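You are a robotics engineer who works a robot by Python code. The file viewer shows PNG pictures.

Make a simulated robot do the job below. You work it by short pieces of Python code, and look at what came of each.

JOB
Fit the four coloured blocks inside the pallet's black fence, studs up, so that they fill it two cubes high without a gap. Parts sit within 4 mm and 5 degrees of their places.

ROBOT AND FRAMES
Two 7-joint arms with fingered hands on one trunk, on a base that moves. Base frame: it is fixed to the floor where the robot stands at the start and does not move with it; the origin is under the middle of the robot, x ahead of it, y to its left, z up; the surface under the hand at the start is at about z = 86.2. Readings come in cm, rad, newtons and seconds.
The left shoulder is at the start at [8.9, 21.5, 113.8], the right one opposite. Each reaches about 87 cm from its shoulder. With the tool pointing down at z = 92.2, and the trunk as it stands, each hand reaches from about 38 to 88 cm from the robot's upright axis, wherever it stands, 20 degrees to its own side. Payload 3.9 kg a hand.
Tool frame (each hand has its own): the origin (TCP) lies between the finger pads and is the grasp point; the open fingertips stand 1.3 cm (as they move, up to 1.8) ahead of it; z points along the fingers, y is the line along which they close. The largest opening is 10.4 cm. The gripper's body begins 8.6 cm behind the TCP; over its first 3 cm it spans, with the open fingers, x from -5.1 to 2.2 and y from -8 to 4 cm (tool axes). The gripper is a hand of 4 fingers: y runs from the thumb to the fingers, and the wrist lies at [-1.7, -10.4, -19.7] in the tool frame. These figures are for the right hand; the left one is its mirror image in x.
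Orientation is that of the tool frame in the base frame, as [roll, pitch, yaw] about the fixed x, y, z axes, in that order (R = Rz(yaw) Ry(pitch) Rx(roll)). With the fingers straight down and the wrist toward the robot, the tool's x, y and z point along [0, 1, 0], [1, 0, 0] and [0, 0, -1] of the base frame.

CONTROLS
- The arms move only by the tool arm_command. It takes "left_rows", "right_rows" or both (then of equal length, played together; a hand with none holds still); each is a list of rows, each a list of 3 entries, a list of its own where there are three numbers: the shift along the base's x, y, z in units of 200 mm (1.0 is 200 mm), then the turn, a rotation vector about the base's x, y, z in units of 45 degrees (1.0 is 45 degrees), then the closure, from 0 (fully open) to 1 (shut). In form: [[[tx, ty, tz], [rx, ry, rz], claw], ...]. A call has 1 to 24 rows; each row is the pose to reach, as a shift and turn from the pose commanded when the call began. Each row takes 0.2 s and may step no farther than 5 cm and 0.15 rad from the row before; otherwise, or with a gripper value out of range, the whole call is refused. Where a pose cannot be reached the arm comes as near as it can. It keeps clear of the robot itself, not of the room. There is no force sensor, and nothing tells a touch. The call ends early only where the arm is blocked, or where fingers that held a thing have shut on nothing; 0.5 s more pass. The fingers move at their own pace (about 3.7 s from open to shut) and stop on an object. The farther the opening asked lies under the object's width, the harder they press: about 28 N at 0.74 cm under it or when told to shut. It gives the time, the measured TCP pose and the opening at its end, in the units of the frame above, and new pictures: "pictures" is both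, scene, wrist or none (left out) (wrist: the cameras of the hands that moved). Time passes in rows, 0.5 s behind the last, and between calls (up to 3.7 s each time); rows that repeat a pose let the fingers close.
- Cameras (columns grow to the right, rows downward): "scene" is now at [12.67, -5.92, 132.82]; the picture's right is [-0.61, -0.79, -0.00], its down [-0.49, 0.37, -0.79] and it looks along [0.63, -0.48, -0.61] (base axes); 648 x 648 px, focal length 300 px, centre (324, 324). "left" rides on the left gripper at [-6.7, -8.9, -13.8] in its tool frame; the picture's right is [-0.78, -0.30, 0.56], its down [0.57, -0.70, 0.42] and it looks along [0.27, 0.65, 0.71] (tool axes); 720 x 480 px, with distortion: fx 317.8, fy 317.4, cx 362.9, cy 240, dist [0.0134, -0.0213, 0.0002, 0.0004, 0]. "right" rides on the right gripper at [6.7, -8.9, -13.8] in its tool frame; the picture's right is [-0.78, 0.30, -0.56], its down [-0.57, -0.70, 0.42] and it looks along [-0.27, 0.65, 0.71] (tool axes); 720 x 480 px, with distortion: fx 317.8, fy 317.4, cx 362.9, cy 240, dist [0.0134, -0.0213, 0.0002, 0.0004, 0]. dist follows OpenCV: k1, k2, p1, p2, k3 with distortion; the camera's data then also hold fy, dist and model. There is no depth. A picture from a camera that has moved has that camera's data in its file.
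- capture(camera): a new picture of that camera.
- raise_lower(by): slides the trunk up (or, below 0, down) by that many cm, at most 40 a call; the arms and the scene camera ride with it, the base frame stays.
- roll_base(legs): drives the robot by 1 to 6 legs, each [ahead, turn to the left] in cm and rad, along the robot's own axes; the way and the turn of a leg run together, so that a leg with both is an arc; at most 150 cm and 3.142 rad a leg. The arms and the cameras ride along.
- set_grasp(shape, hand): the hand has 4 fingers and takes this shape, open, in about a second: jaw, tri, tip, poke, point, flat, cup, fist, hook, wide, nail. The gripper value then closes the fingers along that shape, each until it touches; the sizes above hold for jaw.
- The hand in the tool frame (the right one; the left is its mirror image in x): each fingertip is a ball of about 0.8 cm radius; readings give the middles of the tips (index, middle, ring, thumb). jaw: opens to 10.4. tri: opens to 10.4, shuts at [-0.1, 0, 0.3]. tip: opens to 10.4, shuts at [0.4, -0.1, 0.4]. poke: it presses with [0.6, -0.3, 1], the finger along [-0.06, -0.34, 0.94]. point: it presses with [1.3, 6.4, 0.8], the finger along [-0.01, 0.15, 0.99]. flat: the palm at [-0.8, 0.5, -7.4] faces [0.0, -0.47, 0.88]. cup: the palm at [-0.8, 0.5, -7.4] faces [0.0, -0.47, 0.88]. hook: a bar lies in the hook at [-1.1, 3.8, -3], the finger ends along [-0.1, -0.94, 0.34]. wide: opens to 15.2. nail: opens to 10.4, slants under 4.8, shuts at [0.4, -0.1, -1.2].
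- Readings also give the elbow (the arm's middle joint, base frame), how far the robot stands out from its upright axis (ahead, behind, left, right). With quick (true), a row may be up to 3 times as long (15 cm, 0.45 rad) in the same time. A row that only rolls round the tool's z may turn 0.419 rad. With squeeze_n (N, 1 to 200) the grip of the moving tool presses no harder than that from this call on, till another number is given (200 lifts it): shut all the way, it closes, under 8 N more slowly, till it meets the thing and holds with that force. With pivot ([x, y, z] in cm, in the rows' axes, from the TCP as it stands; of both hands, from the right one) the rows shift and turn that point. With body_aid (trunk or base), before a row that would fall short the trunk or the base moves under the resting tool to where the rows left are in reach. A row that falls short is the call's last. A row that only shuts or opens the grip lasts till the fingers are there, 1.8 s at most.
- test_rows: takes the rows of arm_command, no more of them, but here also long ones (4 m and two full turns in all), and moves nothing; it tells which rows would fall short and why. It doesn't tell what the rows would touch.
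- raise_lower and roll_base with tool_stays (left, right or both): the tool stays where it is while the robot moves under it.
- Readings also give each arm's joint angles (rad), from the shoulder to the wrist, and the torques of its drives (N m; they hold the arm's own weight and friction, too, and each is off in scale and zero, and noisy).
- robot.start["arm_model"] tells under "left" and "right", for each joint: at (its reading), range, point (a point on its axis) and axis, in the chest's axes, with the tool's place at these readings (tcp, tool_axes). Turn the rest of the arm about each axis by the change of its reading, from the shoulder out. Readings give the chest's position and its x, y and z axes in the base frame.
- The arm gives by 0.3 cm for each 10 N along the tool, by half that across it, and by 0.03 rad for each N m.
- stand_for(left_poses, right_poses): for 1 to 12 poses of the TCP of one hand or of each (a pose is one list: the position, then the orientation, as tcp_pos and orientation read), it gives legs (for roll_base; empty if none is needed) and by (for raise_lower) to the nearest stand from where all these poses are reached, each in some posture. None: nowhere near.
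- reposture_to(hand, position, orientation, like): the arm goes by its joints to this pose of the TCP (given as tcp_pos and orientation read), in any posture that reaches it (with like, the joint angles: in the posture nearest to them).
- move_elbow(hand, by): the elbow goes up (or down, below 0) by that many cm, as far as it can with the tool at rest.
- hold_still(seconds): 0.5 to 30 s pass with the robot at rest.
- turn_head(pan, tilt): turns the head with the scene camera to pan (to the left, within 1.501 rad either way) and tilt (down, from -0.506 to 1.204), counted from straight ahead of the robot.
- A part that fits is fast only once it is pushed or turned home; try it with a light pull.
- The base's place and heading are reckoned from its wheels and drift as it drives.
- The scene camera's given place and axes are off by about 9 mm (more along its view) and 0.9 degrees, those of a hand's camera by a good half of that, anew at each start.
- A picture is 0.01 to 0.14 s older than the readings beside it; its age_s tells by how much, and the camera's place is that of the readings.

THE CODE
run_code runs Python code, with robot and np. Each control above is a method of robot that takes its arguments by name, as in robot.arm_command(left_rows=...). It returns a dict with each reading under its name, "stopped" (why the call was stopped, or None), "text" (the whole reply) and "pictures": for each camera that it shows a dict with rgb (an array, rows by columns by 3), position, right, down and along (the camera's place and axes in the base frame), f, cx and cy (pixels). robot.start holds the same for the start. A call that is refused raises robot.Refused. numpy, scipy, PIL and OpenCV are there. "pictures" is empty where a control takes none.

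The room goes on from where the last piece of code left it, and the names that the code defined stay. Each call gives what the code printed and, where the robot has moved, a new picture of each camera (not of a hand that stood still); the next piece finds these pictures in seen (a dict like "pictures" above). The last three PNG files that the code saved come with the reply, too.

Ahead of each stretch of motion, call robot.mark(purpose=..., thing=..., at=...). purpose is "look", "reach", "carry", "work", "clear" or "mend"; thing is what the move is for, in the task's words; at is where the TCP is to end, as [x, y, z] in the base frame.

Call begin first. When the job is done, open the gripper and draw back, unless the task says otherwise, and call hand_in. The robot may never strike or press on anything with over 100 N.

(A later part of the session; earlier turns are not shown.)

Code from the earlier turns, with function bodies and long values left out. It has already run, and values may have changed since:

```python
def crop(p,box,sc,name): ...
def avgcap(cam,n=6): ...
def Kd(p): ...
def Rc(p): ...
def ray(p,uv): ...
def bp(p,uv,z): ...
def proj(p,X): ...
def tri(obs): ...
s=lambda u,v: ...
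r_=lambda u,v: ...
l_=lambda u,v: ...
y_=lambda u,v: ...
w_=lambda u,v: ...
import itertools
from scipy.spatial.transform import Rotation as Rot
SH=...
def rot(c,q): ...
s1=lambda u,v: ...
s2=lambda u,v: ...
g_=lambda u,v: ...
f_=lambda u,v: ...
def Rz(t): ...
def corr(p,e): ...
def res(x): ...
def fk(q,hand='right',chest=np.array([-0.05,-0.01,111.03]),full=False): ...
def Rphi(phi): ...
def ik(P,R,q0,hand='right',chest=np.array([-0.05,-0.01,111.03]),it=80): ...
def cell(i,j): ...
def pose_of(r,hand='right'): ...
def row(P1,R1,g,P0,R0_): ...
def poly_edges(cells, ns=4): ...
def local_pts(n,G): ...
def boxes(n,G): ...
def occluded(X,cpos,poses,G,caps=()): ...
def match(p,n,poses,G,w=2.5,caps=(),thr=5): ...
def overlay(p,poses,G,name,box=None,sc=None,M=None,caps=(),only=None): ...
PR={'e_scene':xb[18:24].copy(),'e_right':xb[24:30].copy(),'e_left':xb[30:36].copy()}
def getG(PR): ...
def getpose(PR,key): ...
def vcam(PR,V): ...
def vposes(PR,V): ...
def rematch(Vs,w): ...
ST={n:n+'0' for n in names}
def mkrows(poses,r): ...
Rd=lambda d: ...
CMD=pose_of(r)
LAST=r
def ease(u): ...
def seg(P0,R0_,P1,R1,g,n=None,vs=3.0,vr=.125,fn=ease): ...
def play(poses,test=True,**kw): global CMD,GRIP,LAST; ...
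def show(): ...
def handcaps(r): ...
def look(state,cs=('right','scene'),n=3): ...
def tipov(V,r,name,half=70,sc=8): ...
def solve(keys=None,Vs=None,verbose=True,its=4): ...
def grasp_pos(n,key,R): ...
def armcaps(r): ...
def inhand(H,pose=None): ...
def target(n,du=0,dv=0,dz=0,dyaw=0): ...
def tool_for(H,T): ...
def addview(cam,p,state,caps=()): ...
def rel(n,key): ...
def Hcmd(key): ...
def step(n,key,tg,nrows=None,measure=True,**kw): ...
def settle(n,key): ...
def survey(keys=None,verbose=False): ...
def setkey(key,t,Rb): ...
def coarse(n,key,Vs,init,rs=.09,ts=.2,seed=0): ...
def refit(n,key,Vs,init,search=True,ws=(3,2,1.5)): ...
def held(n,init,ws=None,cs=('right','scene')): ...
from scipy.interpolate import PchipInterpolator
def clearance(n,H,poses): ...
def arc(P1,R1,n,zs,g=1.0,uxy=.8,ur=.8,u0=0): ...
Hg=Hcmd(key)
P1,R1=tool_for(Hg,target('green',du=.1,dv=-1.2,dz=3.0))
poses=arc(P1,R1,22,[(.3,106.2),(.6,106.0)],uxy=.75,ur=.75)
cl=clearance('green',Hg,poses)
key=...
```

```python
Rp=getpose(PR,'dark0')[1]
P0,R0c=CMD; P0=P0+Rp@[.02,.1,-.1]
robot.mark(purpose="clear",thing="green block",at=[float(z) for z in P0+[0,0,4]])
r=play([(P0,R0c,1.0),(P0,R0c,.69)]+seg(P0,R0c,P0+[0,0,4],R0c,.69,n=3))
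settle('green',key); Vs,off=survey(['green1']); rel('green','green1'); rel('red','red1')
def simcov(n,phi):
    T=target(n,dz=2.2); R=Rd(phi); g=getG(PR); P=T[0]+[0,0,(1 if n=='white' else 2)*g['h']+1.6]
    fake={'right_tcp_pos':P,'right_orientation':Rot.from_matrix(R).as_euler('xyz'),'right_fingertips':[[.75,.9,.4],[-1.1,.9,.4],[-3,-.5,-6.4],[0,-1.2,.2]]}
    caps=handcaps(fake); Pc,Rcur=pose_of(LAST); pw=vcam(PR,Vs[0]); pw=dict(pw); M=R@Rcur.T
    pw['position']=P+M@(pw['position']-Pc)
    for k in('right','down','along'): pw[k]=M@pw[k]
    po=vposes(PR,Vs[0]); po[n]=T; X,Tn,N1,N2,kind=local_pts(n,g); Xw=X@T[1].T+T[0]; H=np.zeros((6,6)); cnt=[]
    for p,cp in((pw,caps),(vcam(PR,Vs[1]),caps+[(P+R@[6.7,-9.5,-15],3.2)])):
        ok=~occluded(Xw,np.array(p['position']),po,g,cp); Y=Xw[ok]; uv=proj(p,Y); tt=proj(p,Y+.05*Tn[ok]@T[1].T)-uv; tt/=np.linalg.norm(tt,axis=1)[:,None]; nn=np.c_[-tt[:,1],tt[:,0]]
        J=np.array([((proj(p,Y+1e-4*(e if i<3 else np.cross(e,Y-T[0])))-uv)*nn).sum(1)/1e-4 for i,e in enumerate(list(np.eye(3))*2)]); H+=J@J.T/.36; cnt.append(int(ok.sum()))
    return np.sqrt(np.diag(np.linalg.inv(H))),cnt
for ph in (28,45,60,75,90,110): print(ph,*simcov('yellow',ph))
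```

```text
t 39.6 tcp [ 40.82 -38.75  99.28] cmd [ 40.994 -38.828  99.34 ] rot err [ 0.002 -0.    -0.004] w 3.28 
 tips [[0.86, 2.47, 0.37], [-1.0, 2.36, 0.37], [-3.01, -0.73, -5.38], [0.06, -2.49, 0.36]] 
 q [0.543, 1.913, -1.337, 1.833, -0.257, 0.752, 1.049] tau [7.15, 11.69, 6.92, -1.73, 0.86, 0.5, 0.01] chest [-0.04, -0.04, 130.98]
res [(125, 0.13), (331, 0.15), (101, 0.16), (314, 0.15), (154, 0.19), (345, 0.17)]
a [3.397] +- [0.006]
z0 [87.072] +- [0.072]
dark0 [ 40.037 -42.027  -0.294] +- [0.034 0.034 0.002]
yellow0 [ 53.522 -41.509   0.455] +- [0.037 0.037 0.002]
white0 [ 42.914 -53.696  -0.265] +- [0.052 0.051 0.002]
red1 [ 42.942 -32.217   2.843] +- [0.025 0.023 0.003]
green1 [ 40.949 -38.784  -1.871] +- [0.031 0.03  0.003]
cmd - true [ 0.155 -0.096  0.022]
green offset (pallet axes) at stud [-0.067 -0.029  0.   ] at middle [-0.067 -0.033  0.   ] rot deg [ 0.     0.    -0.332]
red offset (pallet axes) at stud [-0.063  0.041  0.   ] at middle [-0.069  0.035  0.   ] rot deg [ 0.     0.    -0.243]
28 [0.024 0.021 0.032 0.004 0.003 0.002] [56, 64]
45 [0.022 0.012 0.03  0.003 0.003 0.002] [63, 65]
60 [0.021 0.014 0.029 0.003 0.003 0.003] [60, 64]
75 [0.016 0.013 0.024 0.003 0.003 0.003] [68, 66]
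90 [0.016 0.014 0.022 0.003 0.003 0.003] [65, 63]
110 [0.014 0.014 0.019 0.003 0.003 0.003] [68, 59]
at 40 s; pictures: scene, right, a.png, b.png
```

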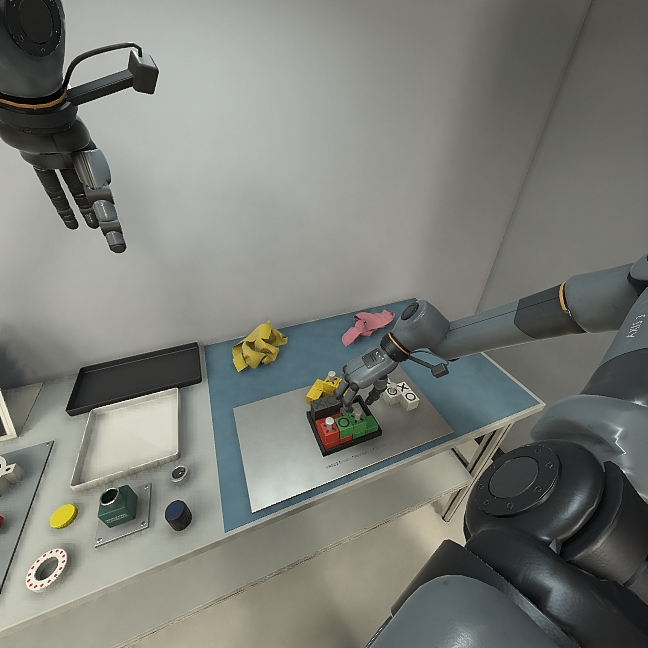

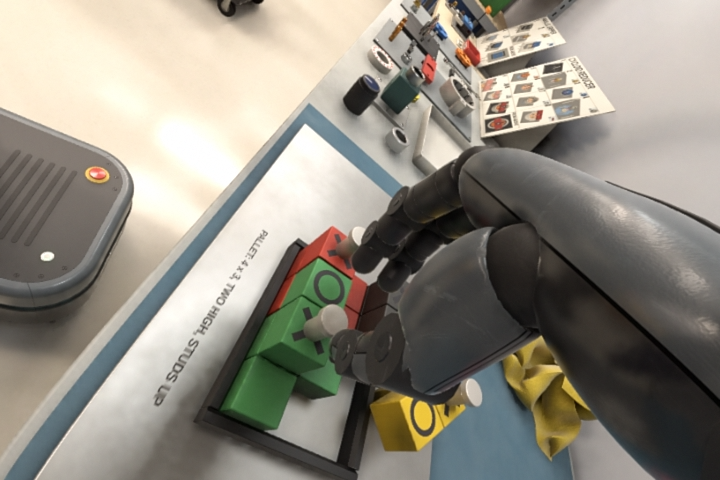

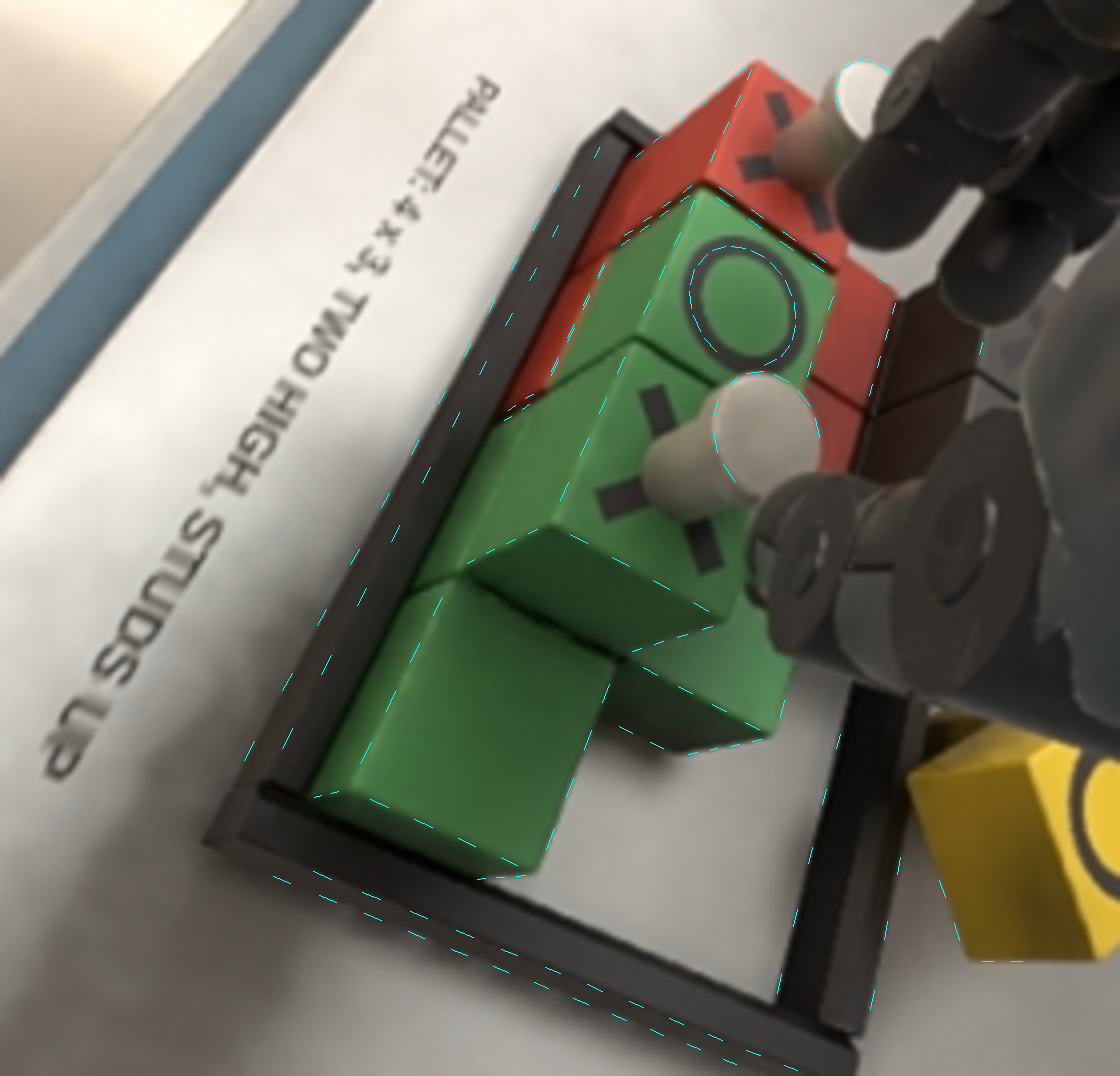

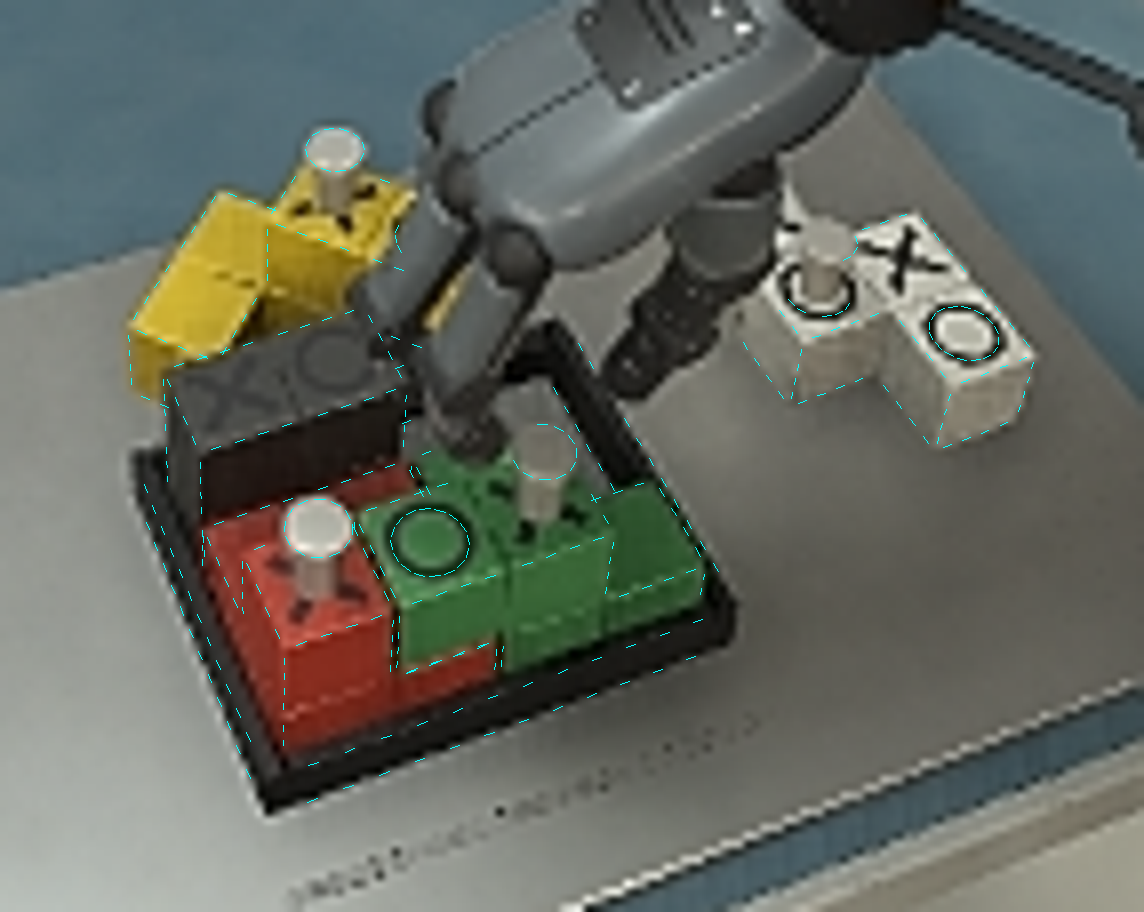

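```python
Ry=Rd(85); Py=grasp_pos('yellow','yellow0',Ry)+[.16,-.07,.1]
robot.mark(purpose="reach",thing="yellow block",at=[float(z) for z in Py])
poses=arc(Py,Ry,12,[(.3,99.8),(.62,99.0)],g=.69,uxy=.62,ur=.6)
r=play(poses+[(Py,Ry,1.0)],squeeze_n=15)
Hy=Hcmd('yellow0')
robot.mark(purpose="carry",thing="yellow block",at=[float(z) for z in tool_for(Hy,target('yellow'))[0]])
if r is not None and r['right_grip_width']>.25:
    r=play(seg(*CMD,CMD[0]+[.3,-.4,4.6],CMD[1],1.0,n=4))
    key,Vs,HH=held('yellow',inhand(Hy,CMD))
```

```text
t 44.5 tcp [ 53.39 -41.55  95.45] cmd [ 53.542 -41.687  95.422] rot err [ 0.007  0.    -0.003] w 0.4 
 tips [[0.81, 1.0, 0.42], [-1.12, 0.7, 0.35], [-3.01, -0.69, -5.95], [0.0, -1.29, 0.27]] 
 q [0.871, 1.316, -1.407, 0.995, -0.599, 1.23, 1.145] tau [13.22, 10.75, 7.47, -2.03, 1.33, 0.44, -0.02] chest [-0.03, -0.04, 130.95]
t 45.8 tcp [ 53.75 -42.02 100.04] cmd [ 53.842 -42.087 100.022] rot err [ 0.006  0.    -0.003] w 0.4 
 tips [[0.81, 1.0, 0.42], [-1.07, 0.74, 0.48], [-2.93, -0.48, -6.42], [-0.02, -1.2, 0.28]] 
 q [0.929, 1.382, -1.388, 1.038, -0.621, 1.288, 1.204] tau [14.94, 11.31, 8.37, -2.13, 1.75, 0.53, 0.03] chest [0.0, -0.07, 130.95]
res [(254, 0.26), (468, 0.16)]
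yellow_31 [ 53.385 -42.566  91.665   0.395  -0.077   0.052] +- [0.02  0.017 0.029 0.003 0.003 0.003]
stud foot in tool [ 0.013 -0.04   1.704] tilt deg [-4.426  2.982] up in tool [-2.509  4.99 ] matches [67, 100]
at 46 s; pictures: scene, right, a.png, b.png
```

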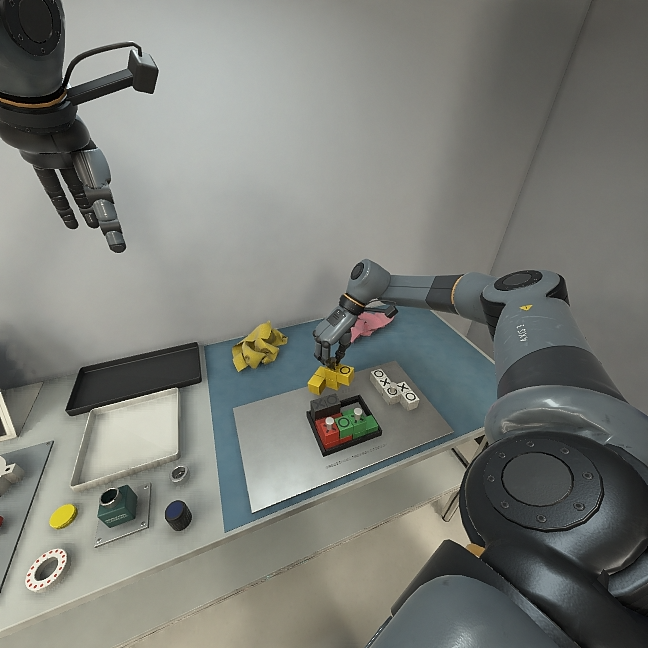

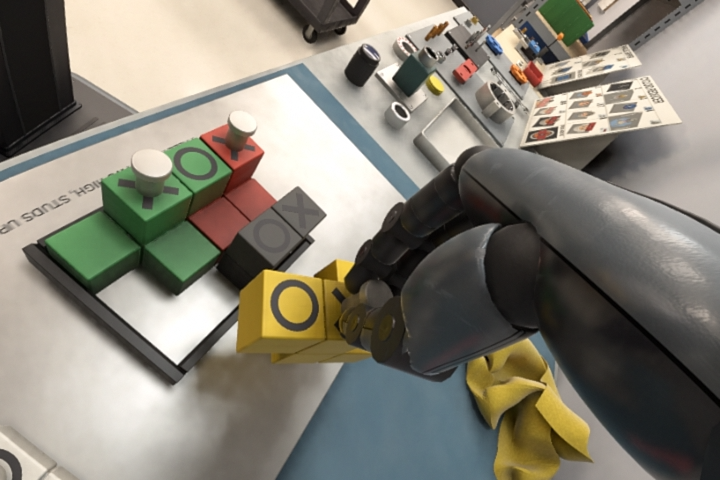

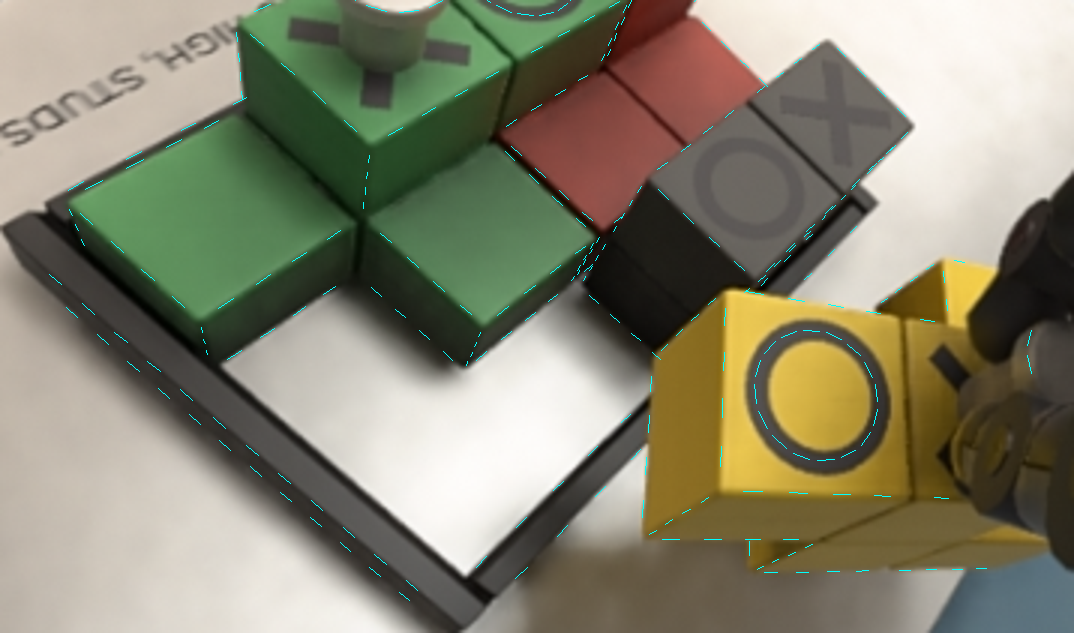

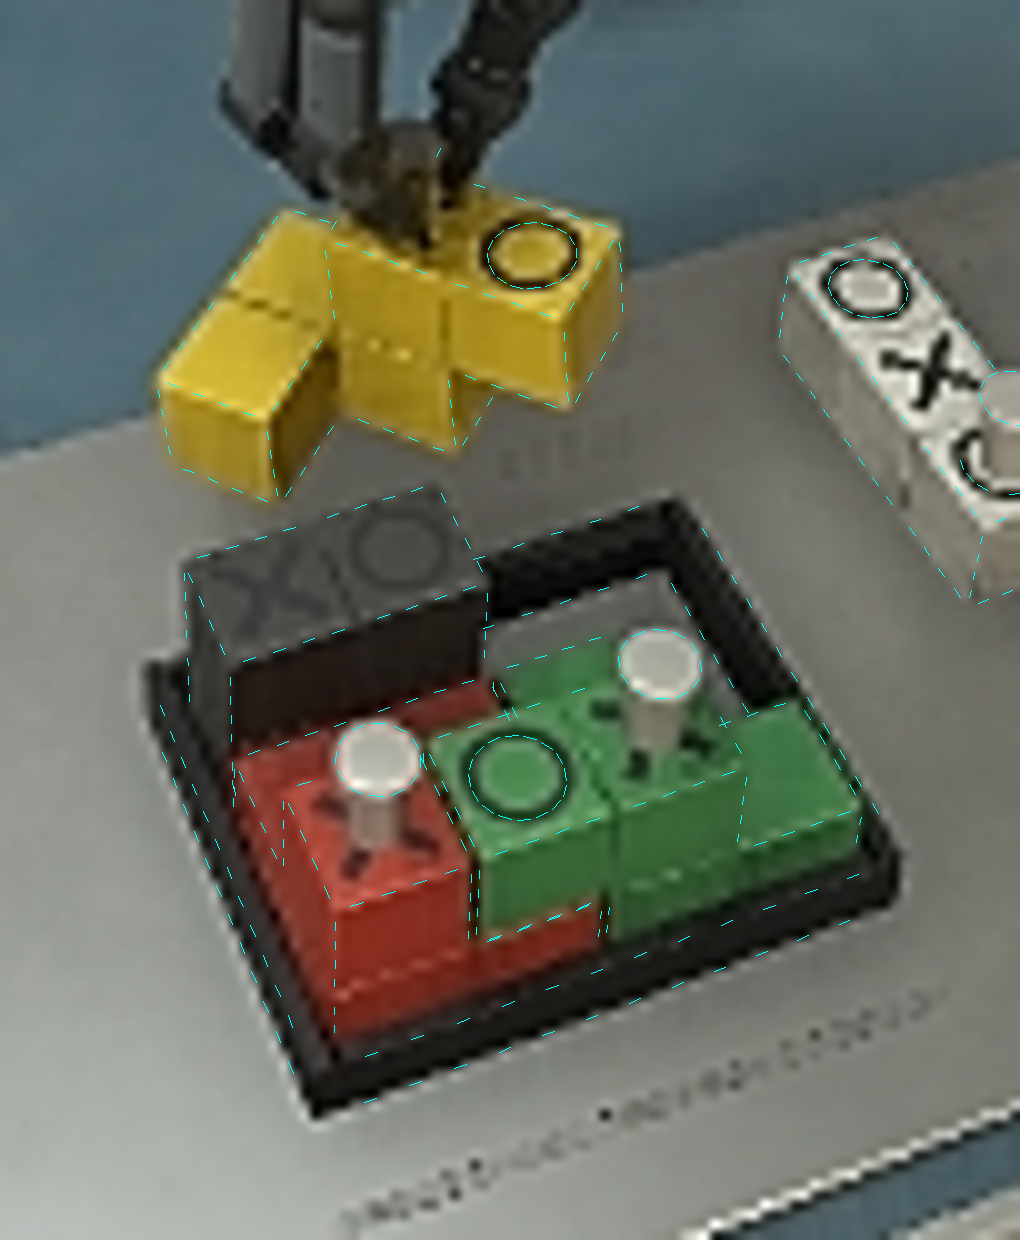

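```python
Hy=Hcmd(key); P1,R1=tool_for(Hy,target('yellow',du=1.2,dv=-1.1,dz=3.1))
poses=seg(*CMD,P1,R1,1.0,n=11)
poses=[(p+Rp@[0,-1.6,0]*np.sin(np.pi*ease((i+1)/11)),R,g) for i,(p,R,g) in enumerate(poses)]
cl=clearance('yellow',Hy,poses); print(cl)
if min(cl)>.8:
    r=play(poses); key,Vs,HH=held('yellow',inhand(Hy,CMD)); rel('yellow',key); print('slip',np.degrees(Rot.from_matrix(Hcmd(key)[1]@Hy[1].T).as_rotvec()))
```

```text
[2.4, 2.0, 1.6, 1.1, 0.5, 0.5, 0.7, 0.9, 1.0, 1.1, 1.2]
at 46 s; pictures: none, as the robot has not moved
```

```python
poses=seg(*CMD,P1,R1,1.0,n=11)
poses=[(p+Rp@[0,-2.6,0]*np.sin(np.pi*ease((i+1)/11)),R,g) for i,(p,R,g) in enumerate(poses)]
cl=clearance('yellow',Hy,poses); print(cl)
if min(cl)>.8:
    r=play(poses); key,Vs,HH=held('yellow',inhand(Hy,CMD)); rel('yellow',key); print('slip',np.degrees(Rot.from_matrix(Hcmd(key)[1]@Hy[1].T).as_rotvec()))
```

```text
[2.4, 2.0, 1.6, 1.1, 1.1, 1.4, 1.5, 1.4, 1.4, 1.3, 1.2]
t 48.4 tcp [ 43.92 -44.47  98.6 ] cmd [ 44.027 -44.555  98.555] rot err [ 0.004  0.001 -0.002] w 0.36 
 tips [[0.81, 1.0, 0.42], [-1.06, 0.74, 0.36], [-2.93, -0.48, -6.42], [-0.02, -1.2, 0.28]] 
 q [0.49, 1.929, -1.347, 1.806, 0.0, 0.531, 1.138] tau [7.59, 14.14, 7.75, -1.83, 0.92, 0.43, 0.07] chest [-0.02, -0.06, 130.95]
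res [(258, 0.21), (402, 0.18)]
yellow_33 [ 43.993 -44.41   90.235  -0.295  -0.009   0.005] +- [0.023 0.014 0.03  0.002 0.003 0.003]
stud foot in tool [0.077 0.019 1.671] tilt deg [-0.504  0.278] up in tool [-2.191  5.332] matches [66, 92]
yellow offset (pallet axes) at stud [ 1.08  -1.134  3.163] at middle [ 1.081 -1.135  3.155] rot deg [-0.563  0.119 -0.066]
slip [ 0.556 -0.159  0.028]
at 48 s; pictures: scene, right, a.png, b.png
```

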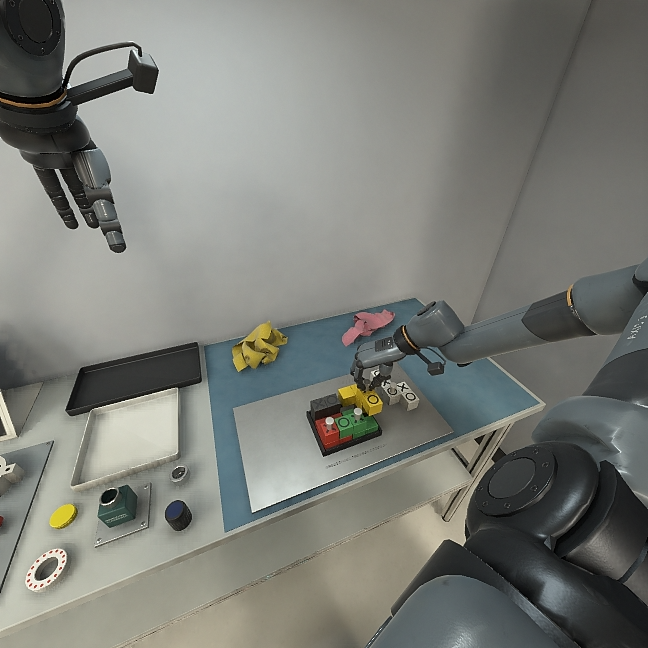

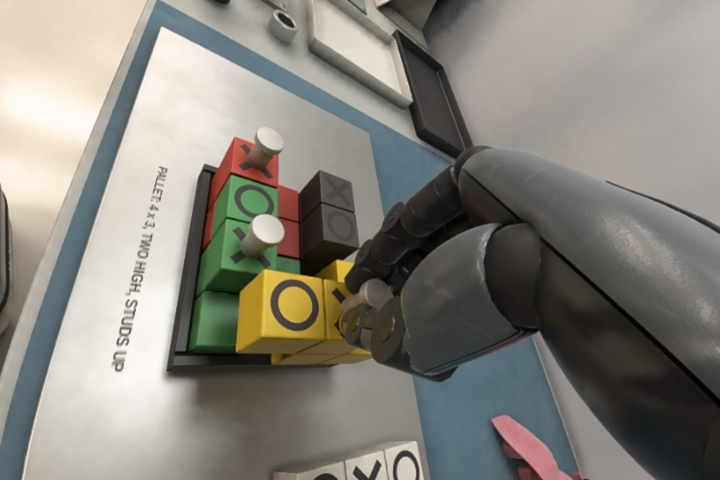

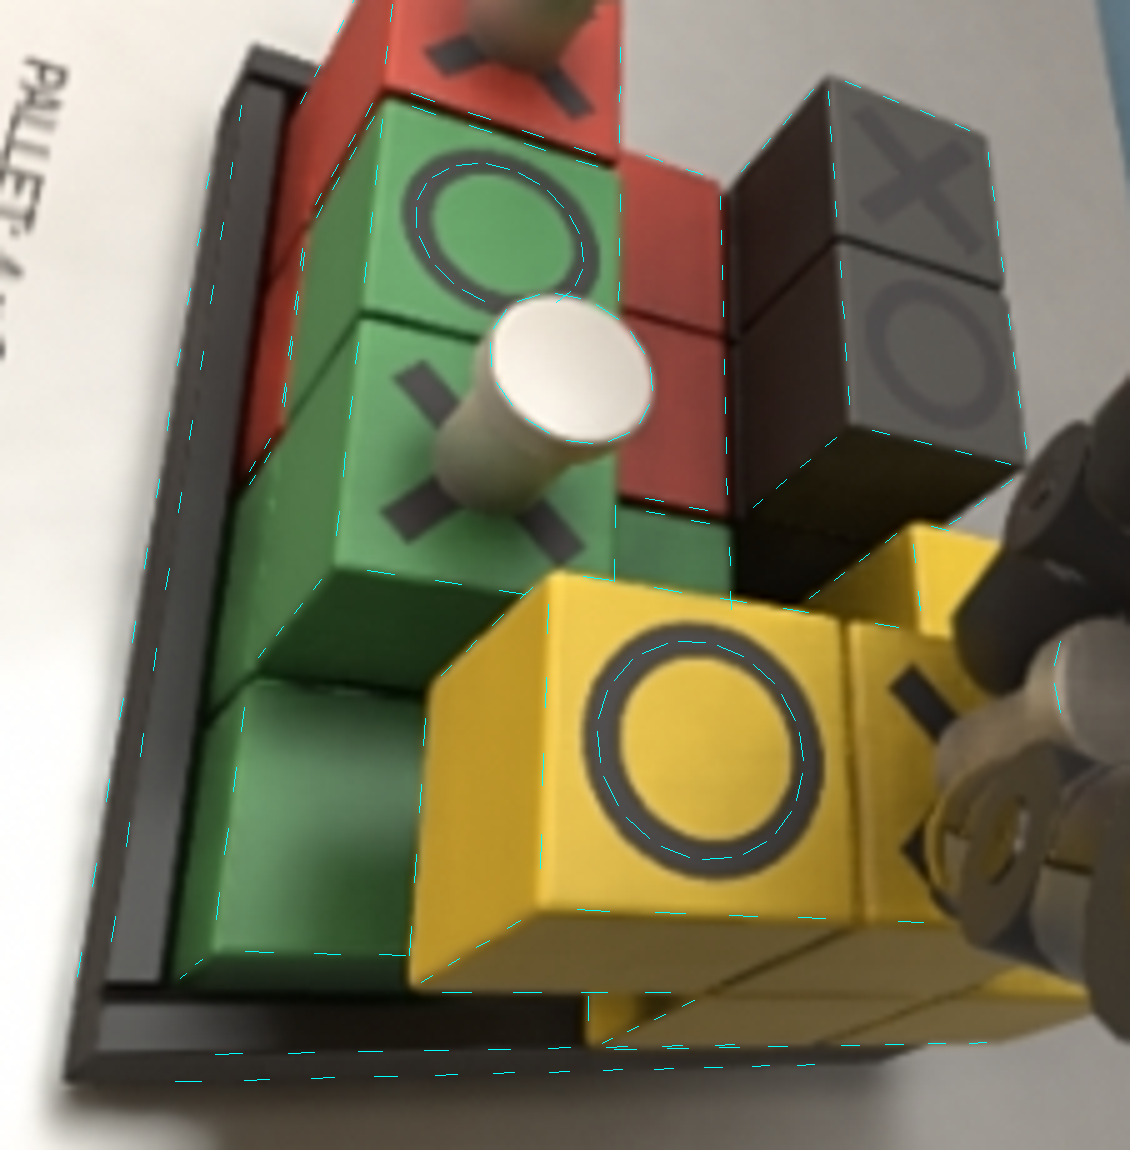

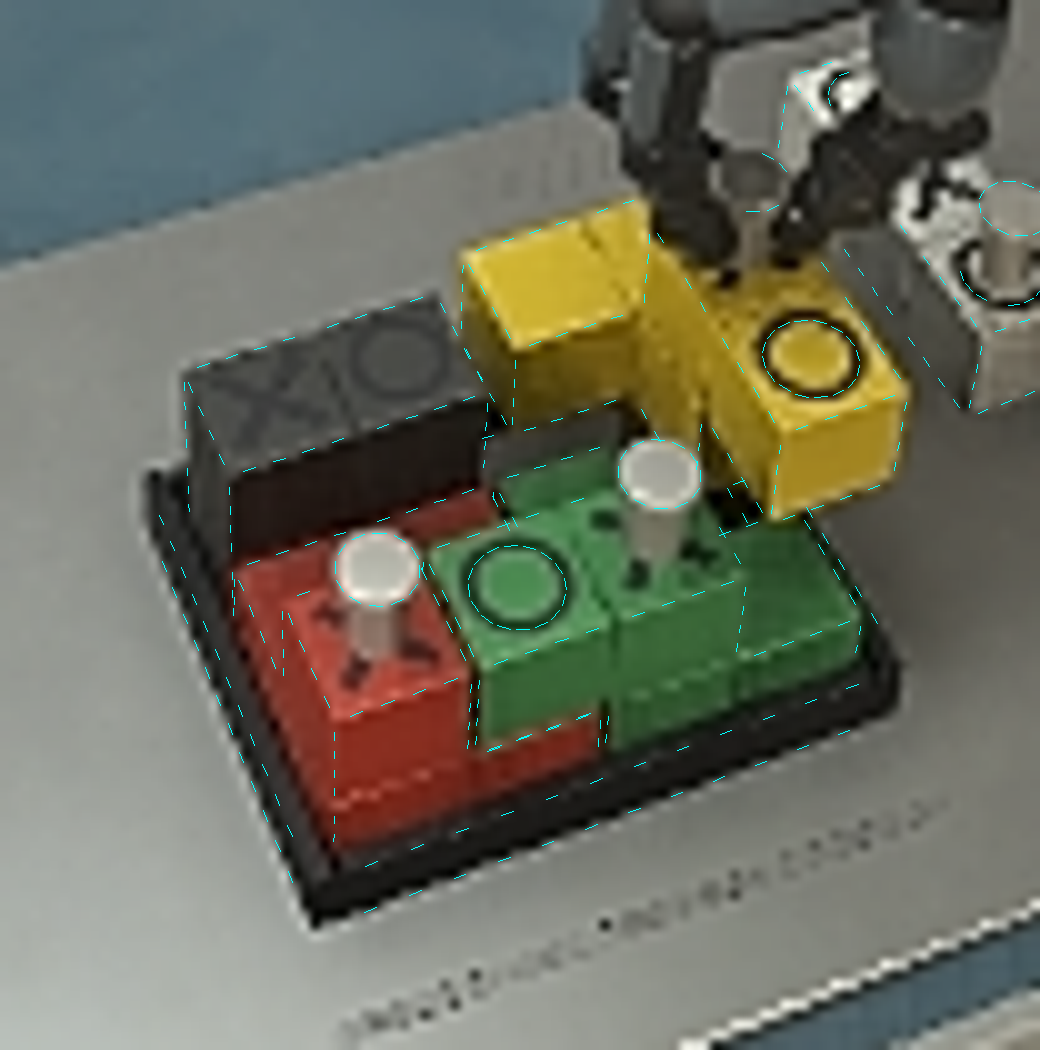

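```python
key,Vs=step('yellow',key,[target('yellow',du=0,dv=-.04,dz=2.15)],[4])
```

```text
t 49.6 tcp [ 43.08 -43.18  97.35] cmd [ 43.271 -43.268  97.54 ] rot err [ 0.     0.003 -0.002] w 0.36 
 tips [[0.81, 1.0, 0.42], [-1.06, 0.74, 0.36], [-2.93, -0.48, -6.42], [-0.02, -1.2, 0.28]] 
 q [0.475, 1.93, -1.361, 1.861, 0.061, 0.483, 1.066] tau [7.54, 13.94, 7.66, -1.5, 0.66, 0.57, 0.07] chest [-0.02, -0.05, 130.95]
res [(237, 0.22), (342, 0.16)]
yellow_35 [ 43.207 -42.991  89.197  -0.291   0.004   0.011] +- [0.026 0.016 0.032 0.003 0.003 0.003]
stud foot in tool [0.033 0.125 1.47 ] tilt deg [0.213 0.606] up in tool [-2.871  5.393] matches [63, 64]
yellow offset (pallet axes) at stud [-0.084 -0.004  2.125] at middle [-0.086 -0.002  2.118] rot deg [0.029 0.641 0.178]
slip [ 0.265  0.596 -0.136]
at 50 s; pictures: scene, right, a.png, b.png
```

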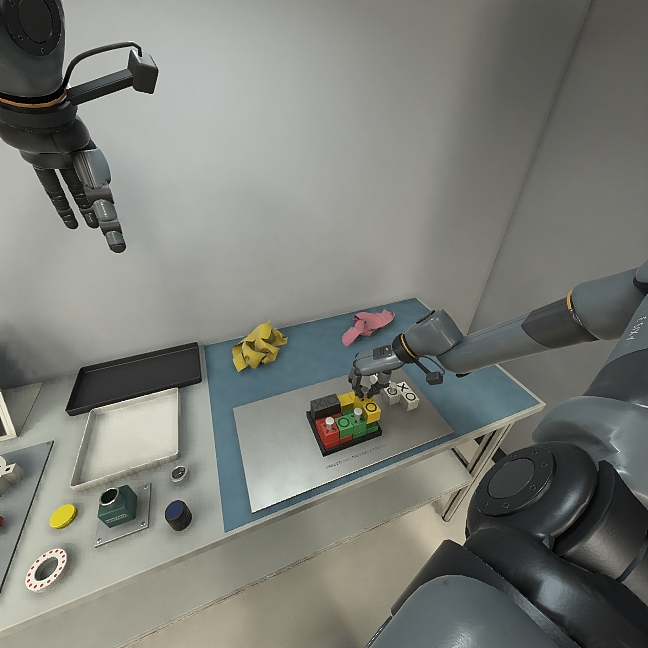

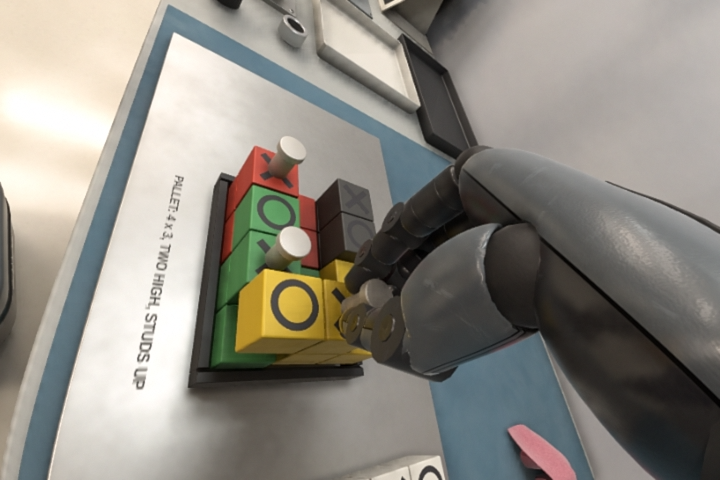

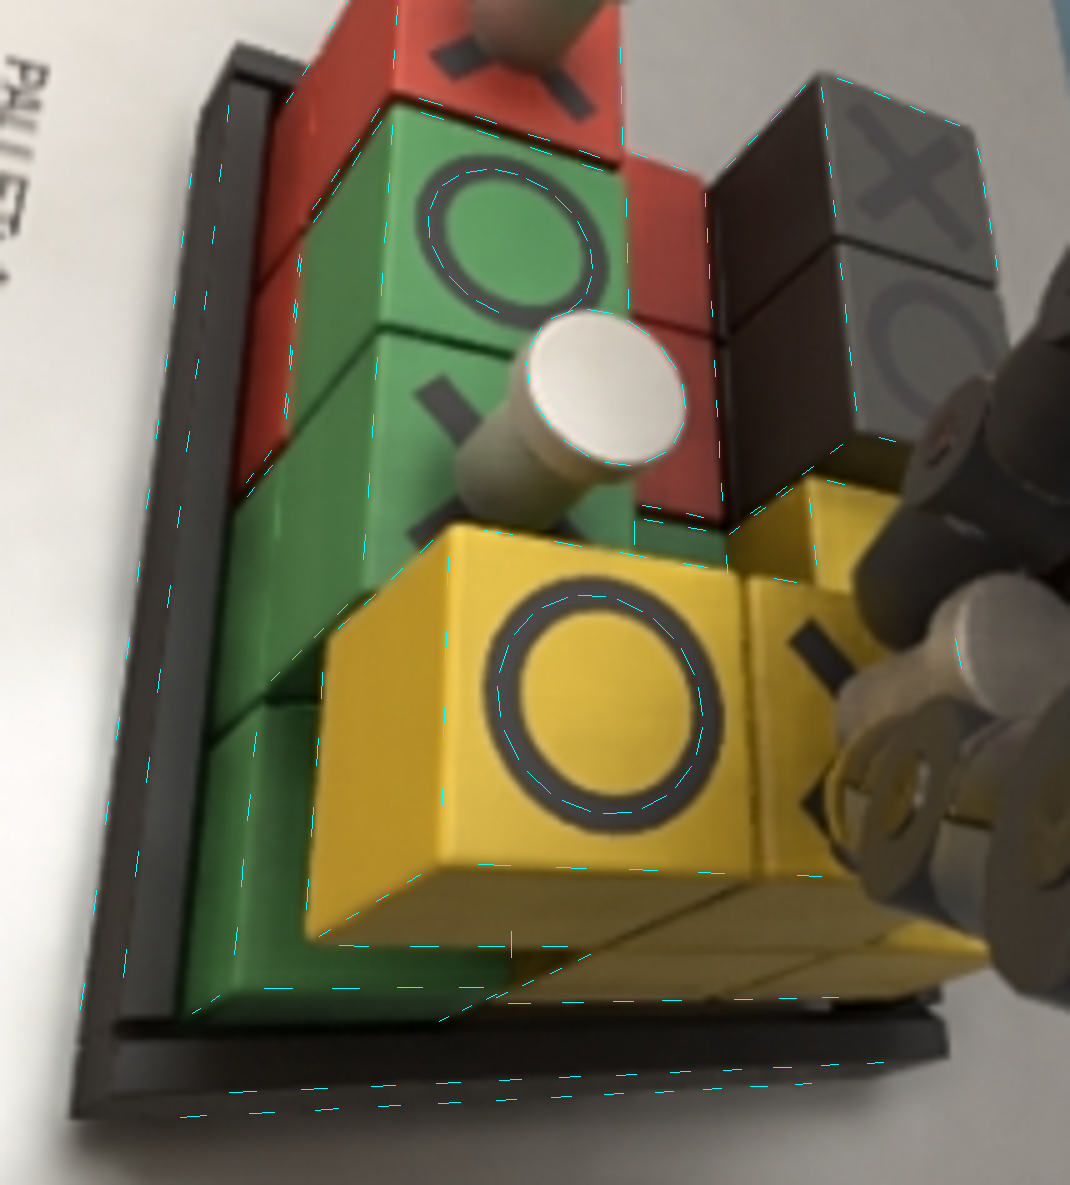

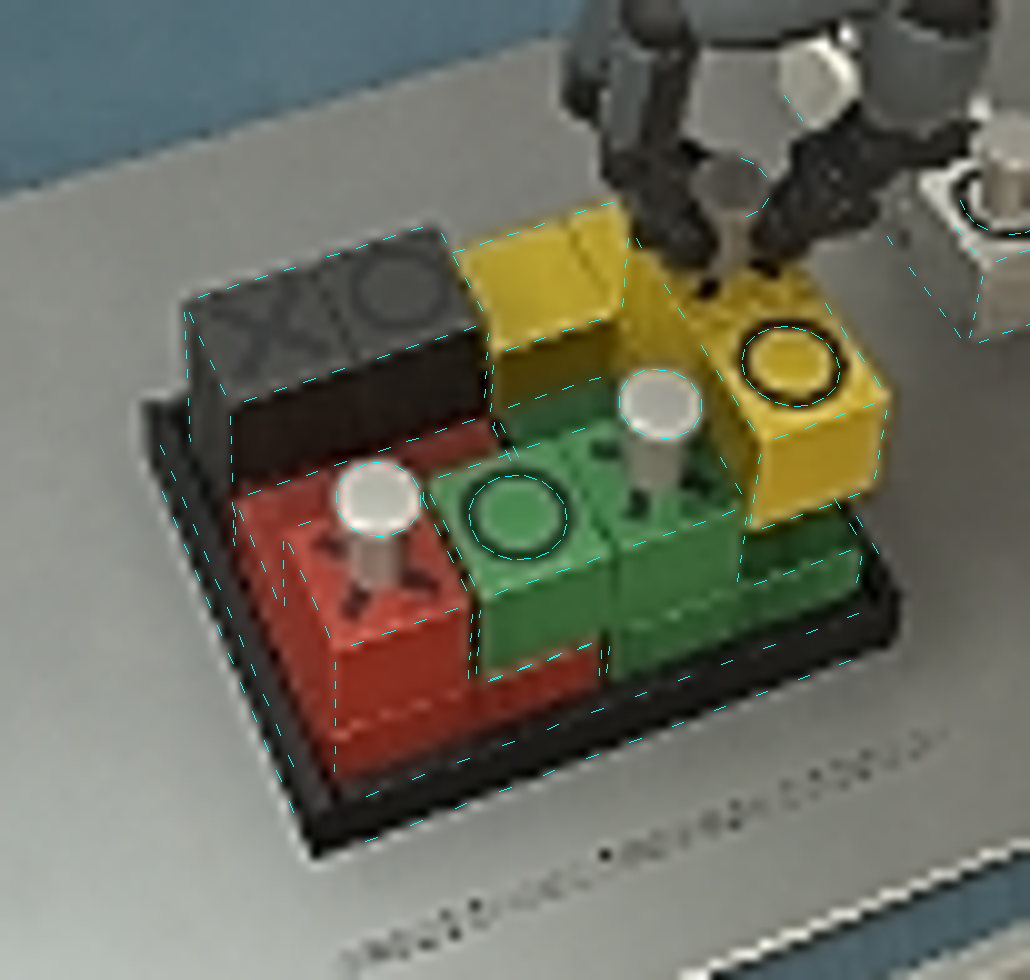

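```python
key,Vs=step('yellow',key,[target('yellow',du=-.04,dv=-.01,dz=1.0),target('yellow',du=-.06,dv=-.06,dz=-.08)],[3,3])
```

```text
t 51.4 tcp [ 42.97 -43.15  95.32] cmd [ 43.188 -43.298  95.337] rot err [ 0.003 -0.004 -0.002] w 0.35 
 tips [[0.81, 1.0, 0.42], [-1.06, 0.74, 0.36], [-3.07, -0.41, -6.41], [-0.05, -1.19, 0.21]] 
 q [0.452, 1.885, -1.374, 1.85, 0.145, 0.447, 0.951] tau [6.88, 13.86, 6.85, -1.16, 0.35, 0.48, 0.07] chest [0.08, -0.16, 131.08]
res [(210, 0.24), (312, 0.15)]
yellow_37 [ 43.297 -43.06   87.09   -0.273  -0.     -0.007] +- [0.03  0.028 0.033 0.004 0.004 0.004]
stud foot in tool [-0.051  0.108  1.554] tilt deg [-0.024 -0.405] up in tool [-2.731  5.48 ] matches [51, 59]
yellow offset (pallet axes) at stud [ 0.022 -0.044  0.018] at middle [ 0.008 -0.029  0.023] rot deg [ 0.09  -0.395  1.232]
slip [-0.329 -0.189 -1.24 ]
at 51 s; pictures: scene, right, a.png, b.png
```

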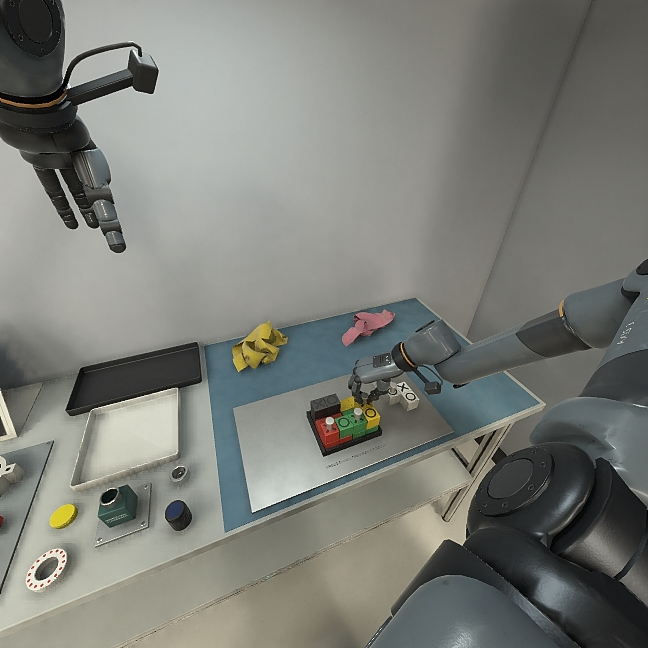

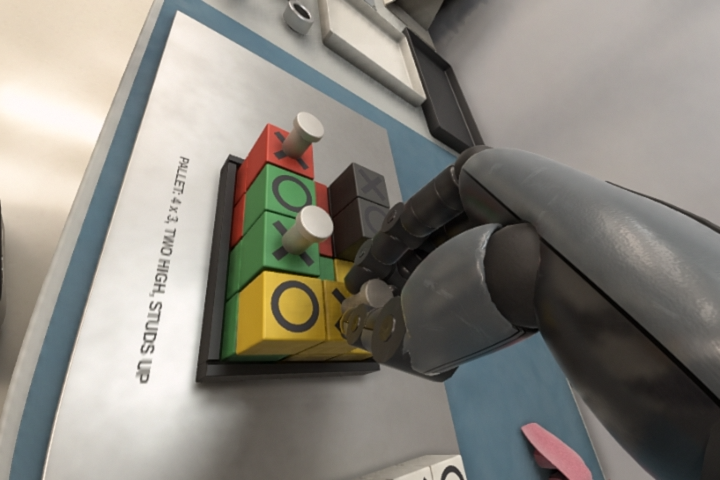

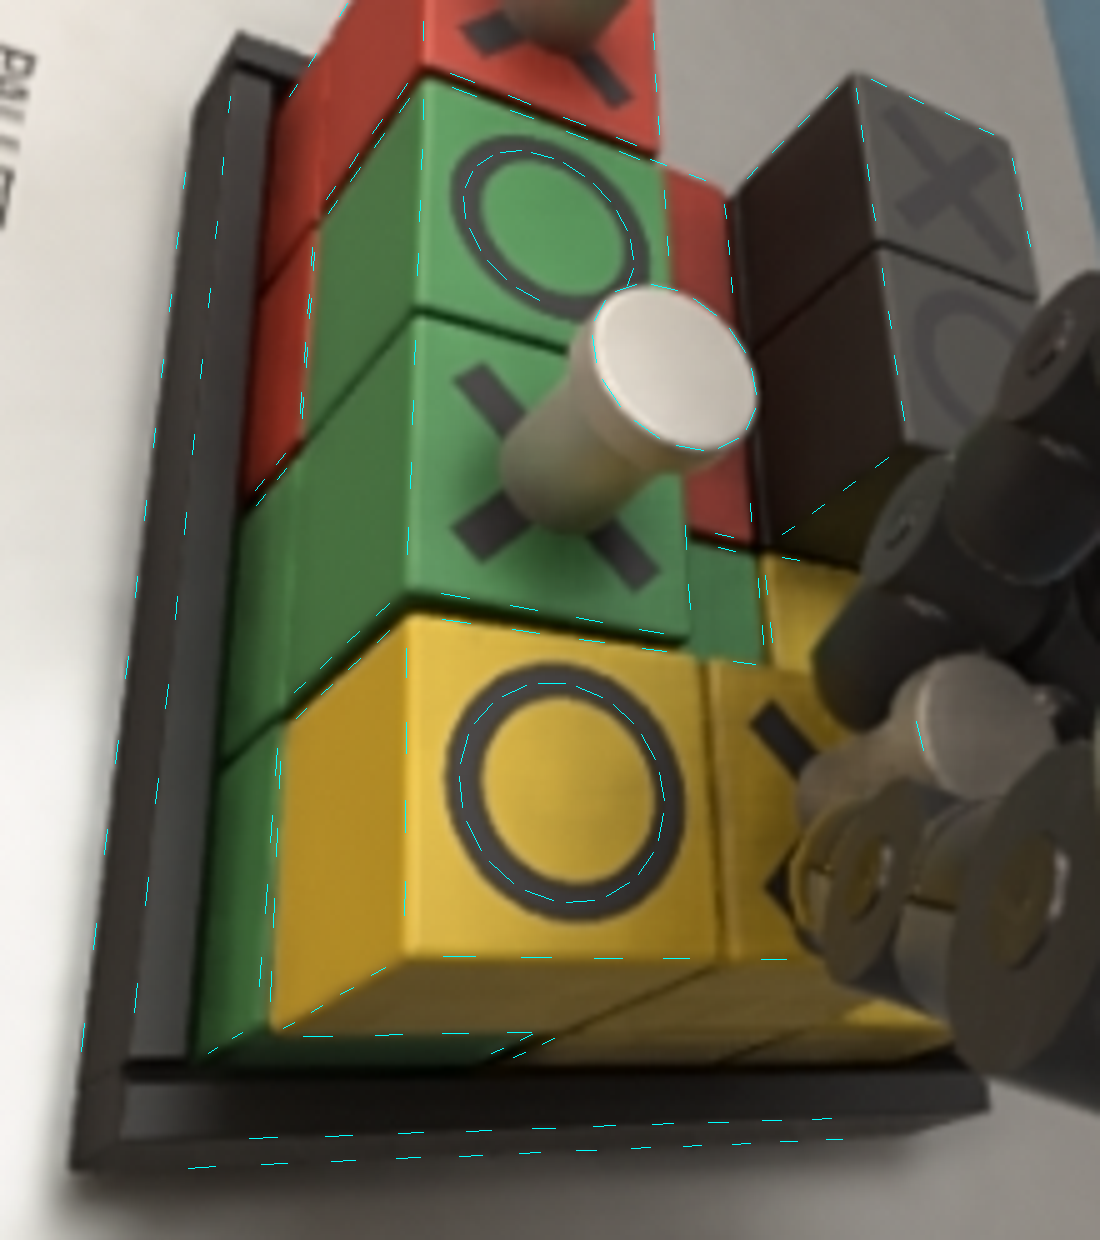

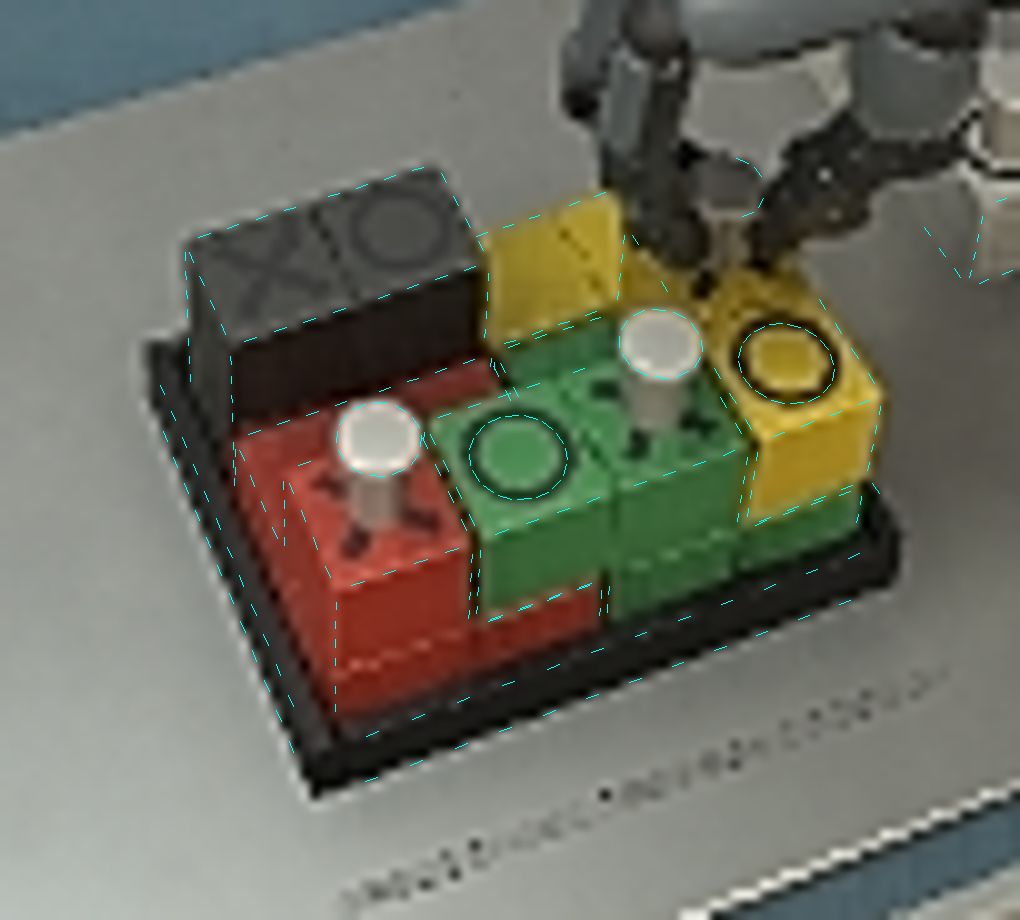

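```python
P0,R0c=CMD
robot.mark(purpose="clear",thing="yellow block",at=[float(z) for z in P0+[0,0,3.5]])
r=play([(P0,R0c,.69)]+seg(P0,R0c,P0+[0,0,3.5],R0c,.69,n=3))
settle('yellow',key); Vs,off=survey(['yellow1']); rel('yellow','yellow1'); rel('green','green1'); rel('red','red1')
for ph in (-60,-50,20):
    Rw=Rd(ph); Pw=grasp_pos('white','white0',Rw); Pt=target('white')[0]+[0,0,4.9]
    tl=Rot.from_rotvec([np.radians(-5),0,0]).as_matrix()
    print(ph,robot.test_rows(right_rows=mkrows([(Pw+[0,0,6],Rw,.7),(Pw,Rw,.7),(Pw+[0,0,11],Rw,.7),(Pt+[0,0,7],Rd(ph+88)@tl,.7),(Pt,Rd(ph+88)@tl,.7)],LAST))['text'])
    print(np.degrees((Rd(ph+88)@tl).T@[0,0,1]),*simcov('white',ph+88))
```

```text
t 53.8 tcp [ 42.88 -43.14  98.87] cmd [ 43.188 -43.298  98.837] rot err [ 0.002 -0.006  0.   ] w 3.25 
 tips [[0.91, 2.39, 0.37], [-1.06, 2.41, 0.31], [-2.95, -0.73, -5.39], [-0.07, -2.47, 0.25]] 
 q [0.466, 1.976, -1.347, 1.899, 0.099, 0.483, 1.033] tau [6.51, 12.45, 6.64, -1.94, 0.48, 0.49, 0.05] chest [0.06, -0.17, 131.08]
res [(237, 0.21), (342, 0.15), (210, 0.22), (312, 0.15), (248, 0.17), (355, 0.16)]
a [3.397] +- [0.006]
z0 [87.065] +- [0.07]
dark0 [ 40.045 -42.035  -0.293] +- [0.029 0.029 0.002]
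white0 [ 42.927 -53.693  -0.265] +- [0.044 0.044 0.002]
red1 [ 42.949 -32.219   2.842] +- [0.023 0.021 0.002]
green1 [ 40.959 -38.804  -1.869] +- [0.026 0.025 0.002]
yellow1 [ 43.28  -43.054  -0.279] +- [0.031 0.031 0.003]
cmd - true [ 0.419 -0.175 -0.016]
yellow offset (pallet axes) at stud [-0.006 -0.04   0.   ] at middle [-0.016 -0.03   0.   ] rot deg [0.    0.    0.803]
green offset (pallet axes) at stud [-0.059 -0.04   0.   ] at middle [-0.059 -0.043  0.   ] rot deg [ 0.     0.    -0.275]
red offset (pallet axes) at stud [-0.058  0.045  0.   ] at middle [-0.067  0.036  0.   ] rot deg [ 0.     0.    -0.376]
-60 every row is in reach
right fingertips at the last pose, as now bent (base frame): [[45.9, -37.8, 95.1], [46.8, -39.5, 95.1], [44.5, -42.9, 100.6], [42.0, -40.9, 94.8]]
[  0.      4.994 -57.078] [0.045 0.014 0.044 0.006 0.007 0.004] [48, 73]
-50 every row is in reach
right fingertips at the last pose, as now bent (base frame): [[45.5, -37.5, 95.1], [46.7, -39.1, 95.1], [45.1, -42.8, 100.6], [42.3, -41.3, 94.8]]
[  0.      4.994 -57.078] [0.039 0.013 0.038 0.005 0.007 0.003] [51, 76]
20 every row is in reach
right fingertips at the last pose, as now bent (base frame): [[42.5, -37.7, 95.1], [44.5, -37.1, 95.1], [47.4, -39.9, 100.6], [45.0, -42.0, 94.8]]
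[  0.      4.994 -57.078] [0.017 0.013 0.024 0.004 0.004 0.002] [58, 64]
at 54 s; pictures: scene, right, a.png, b.png
```

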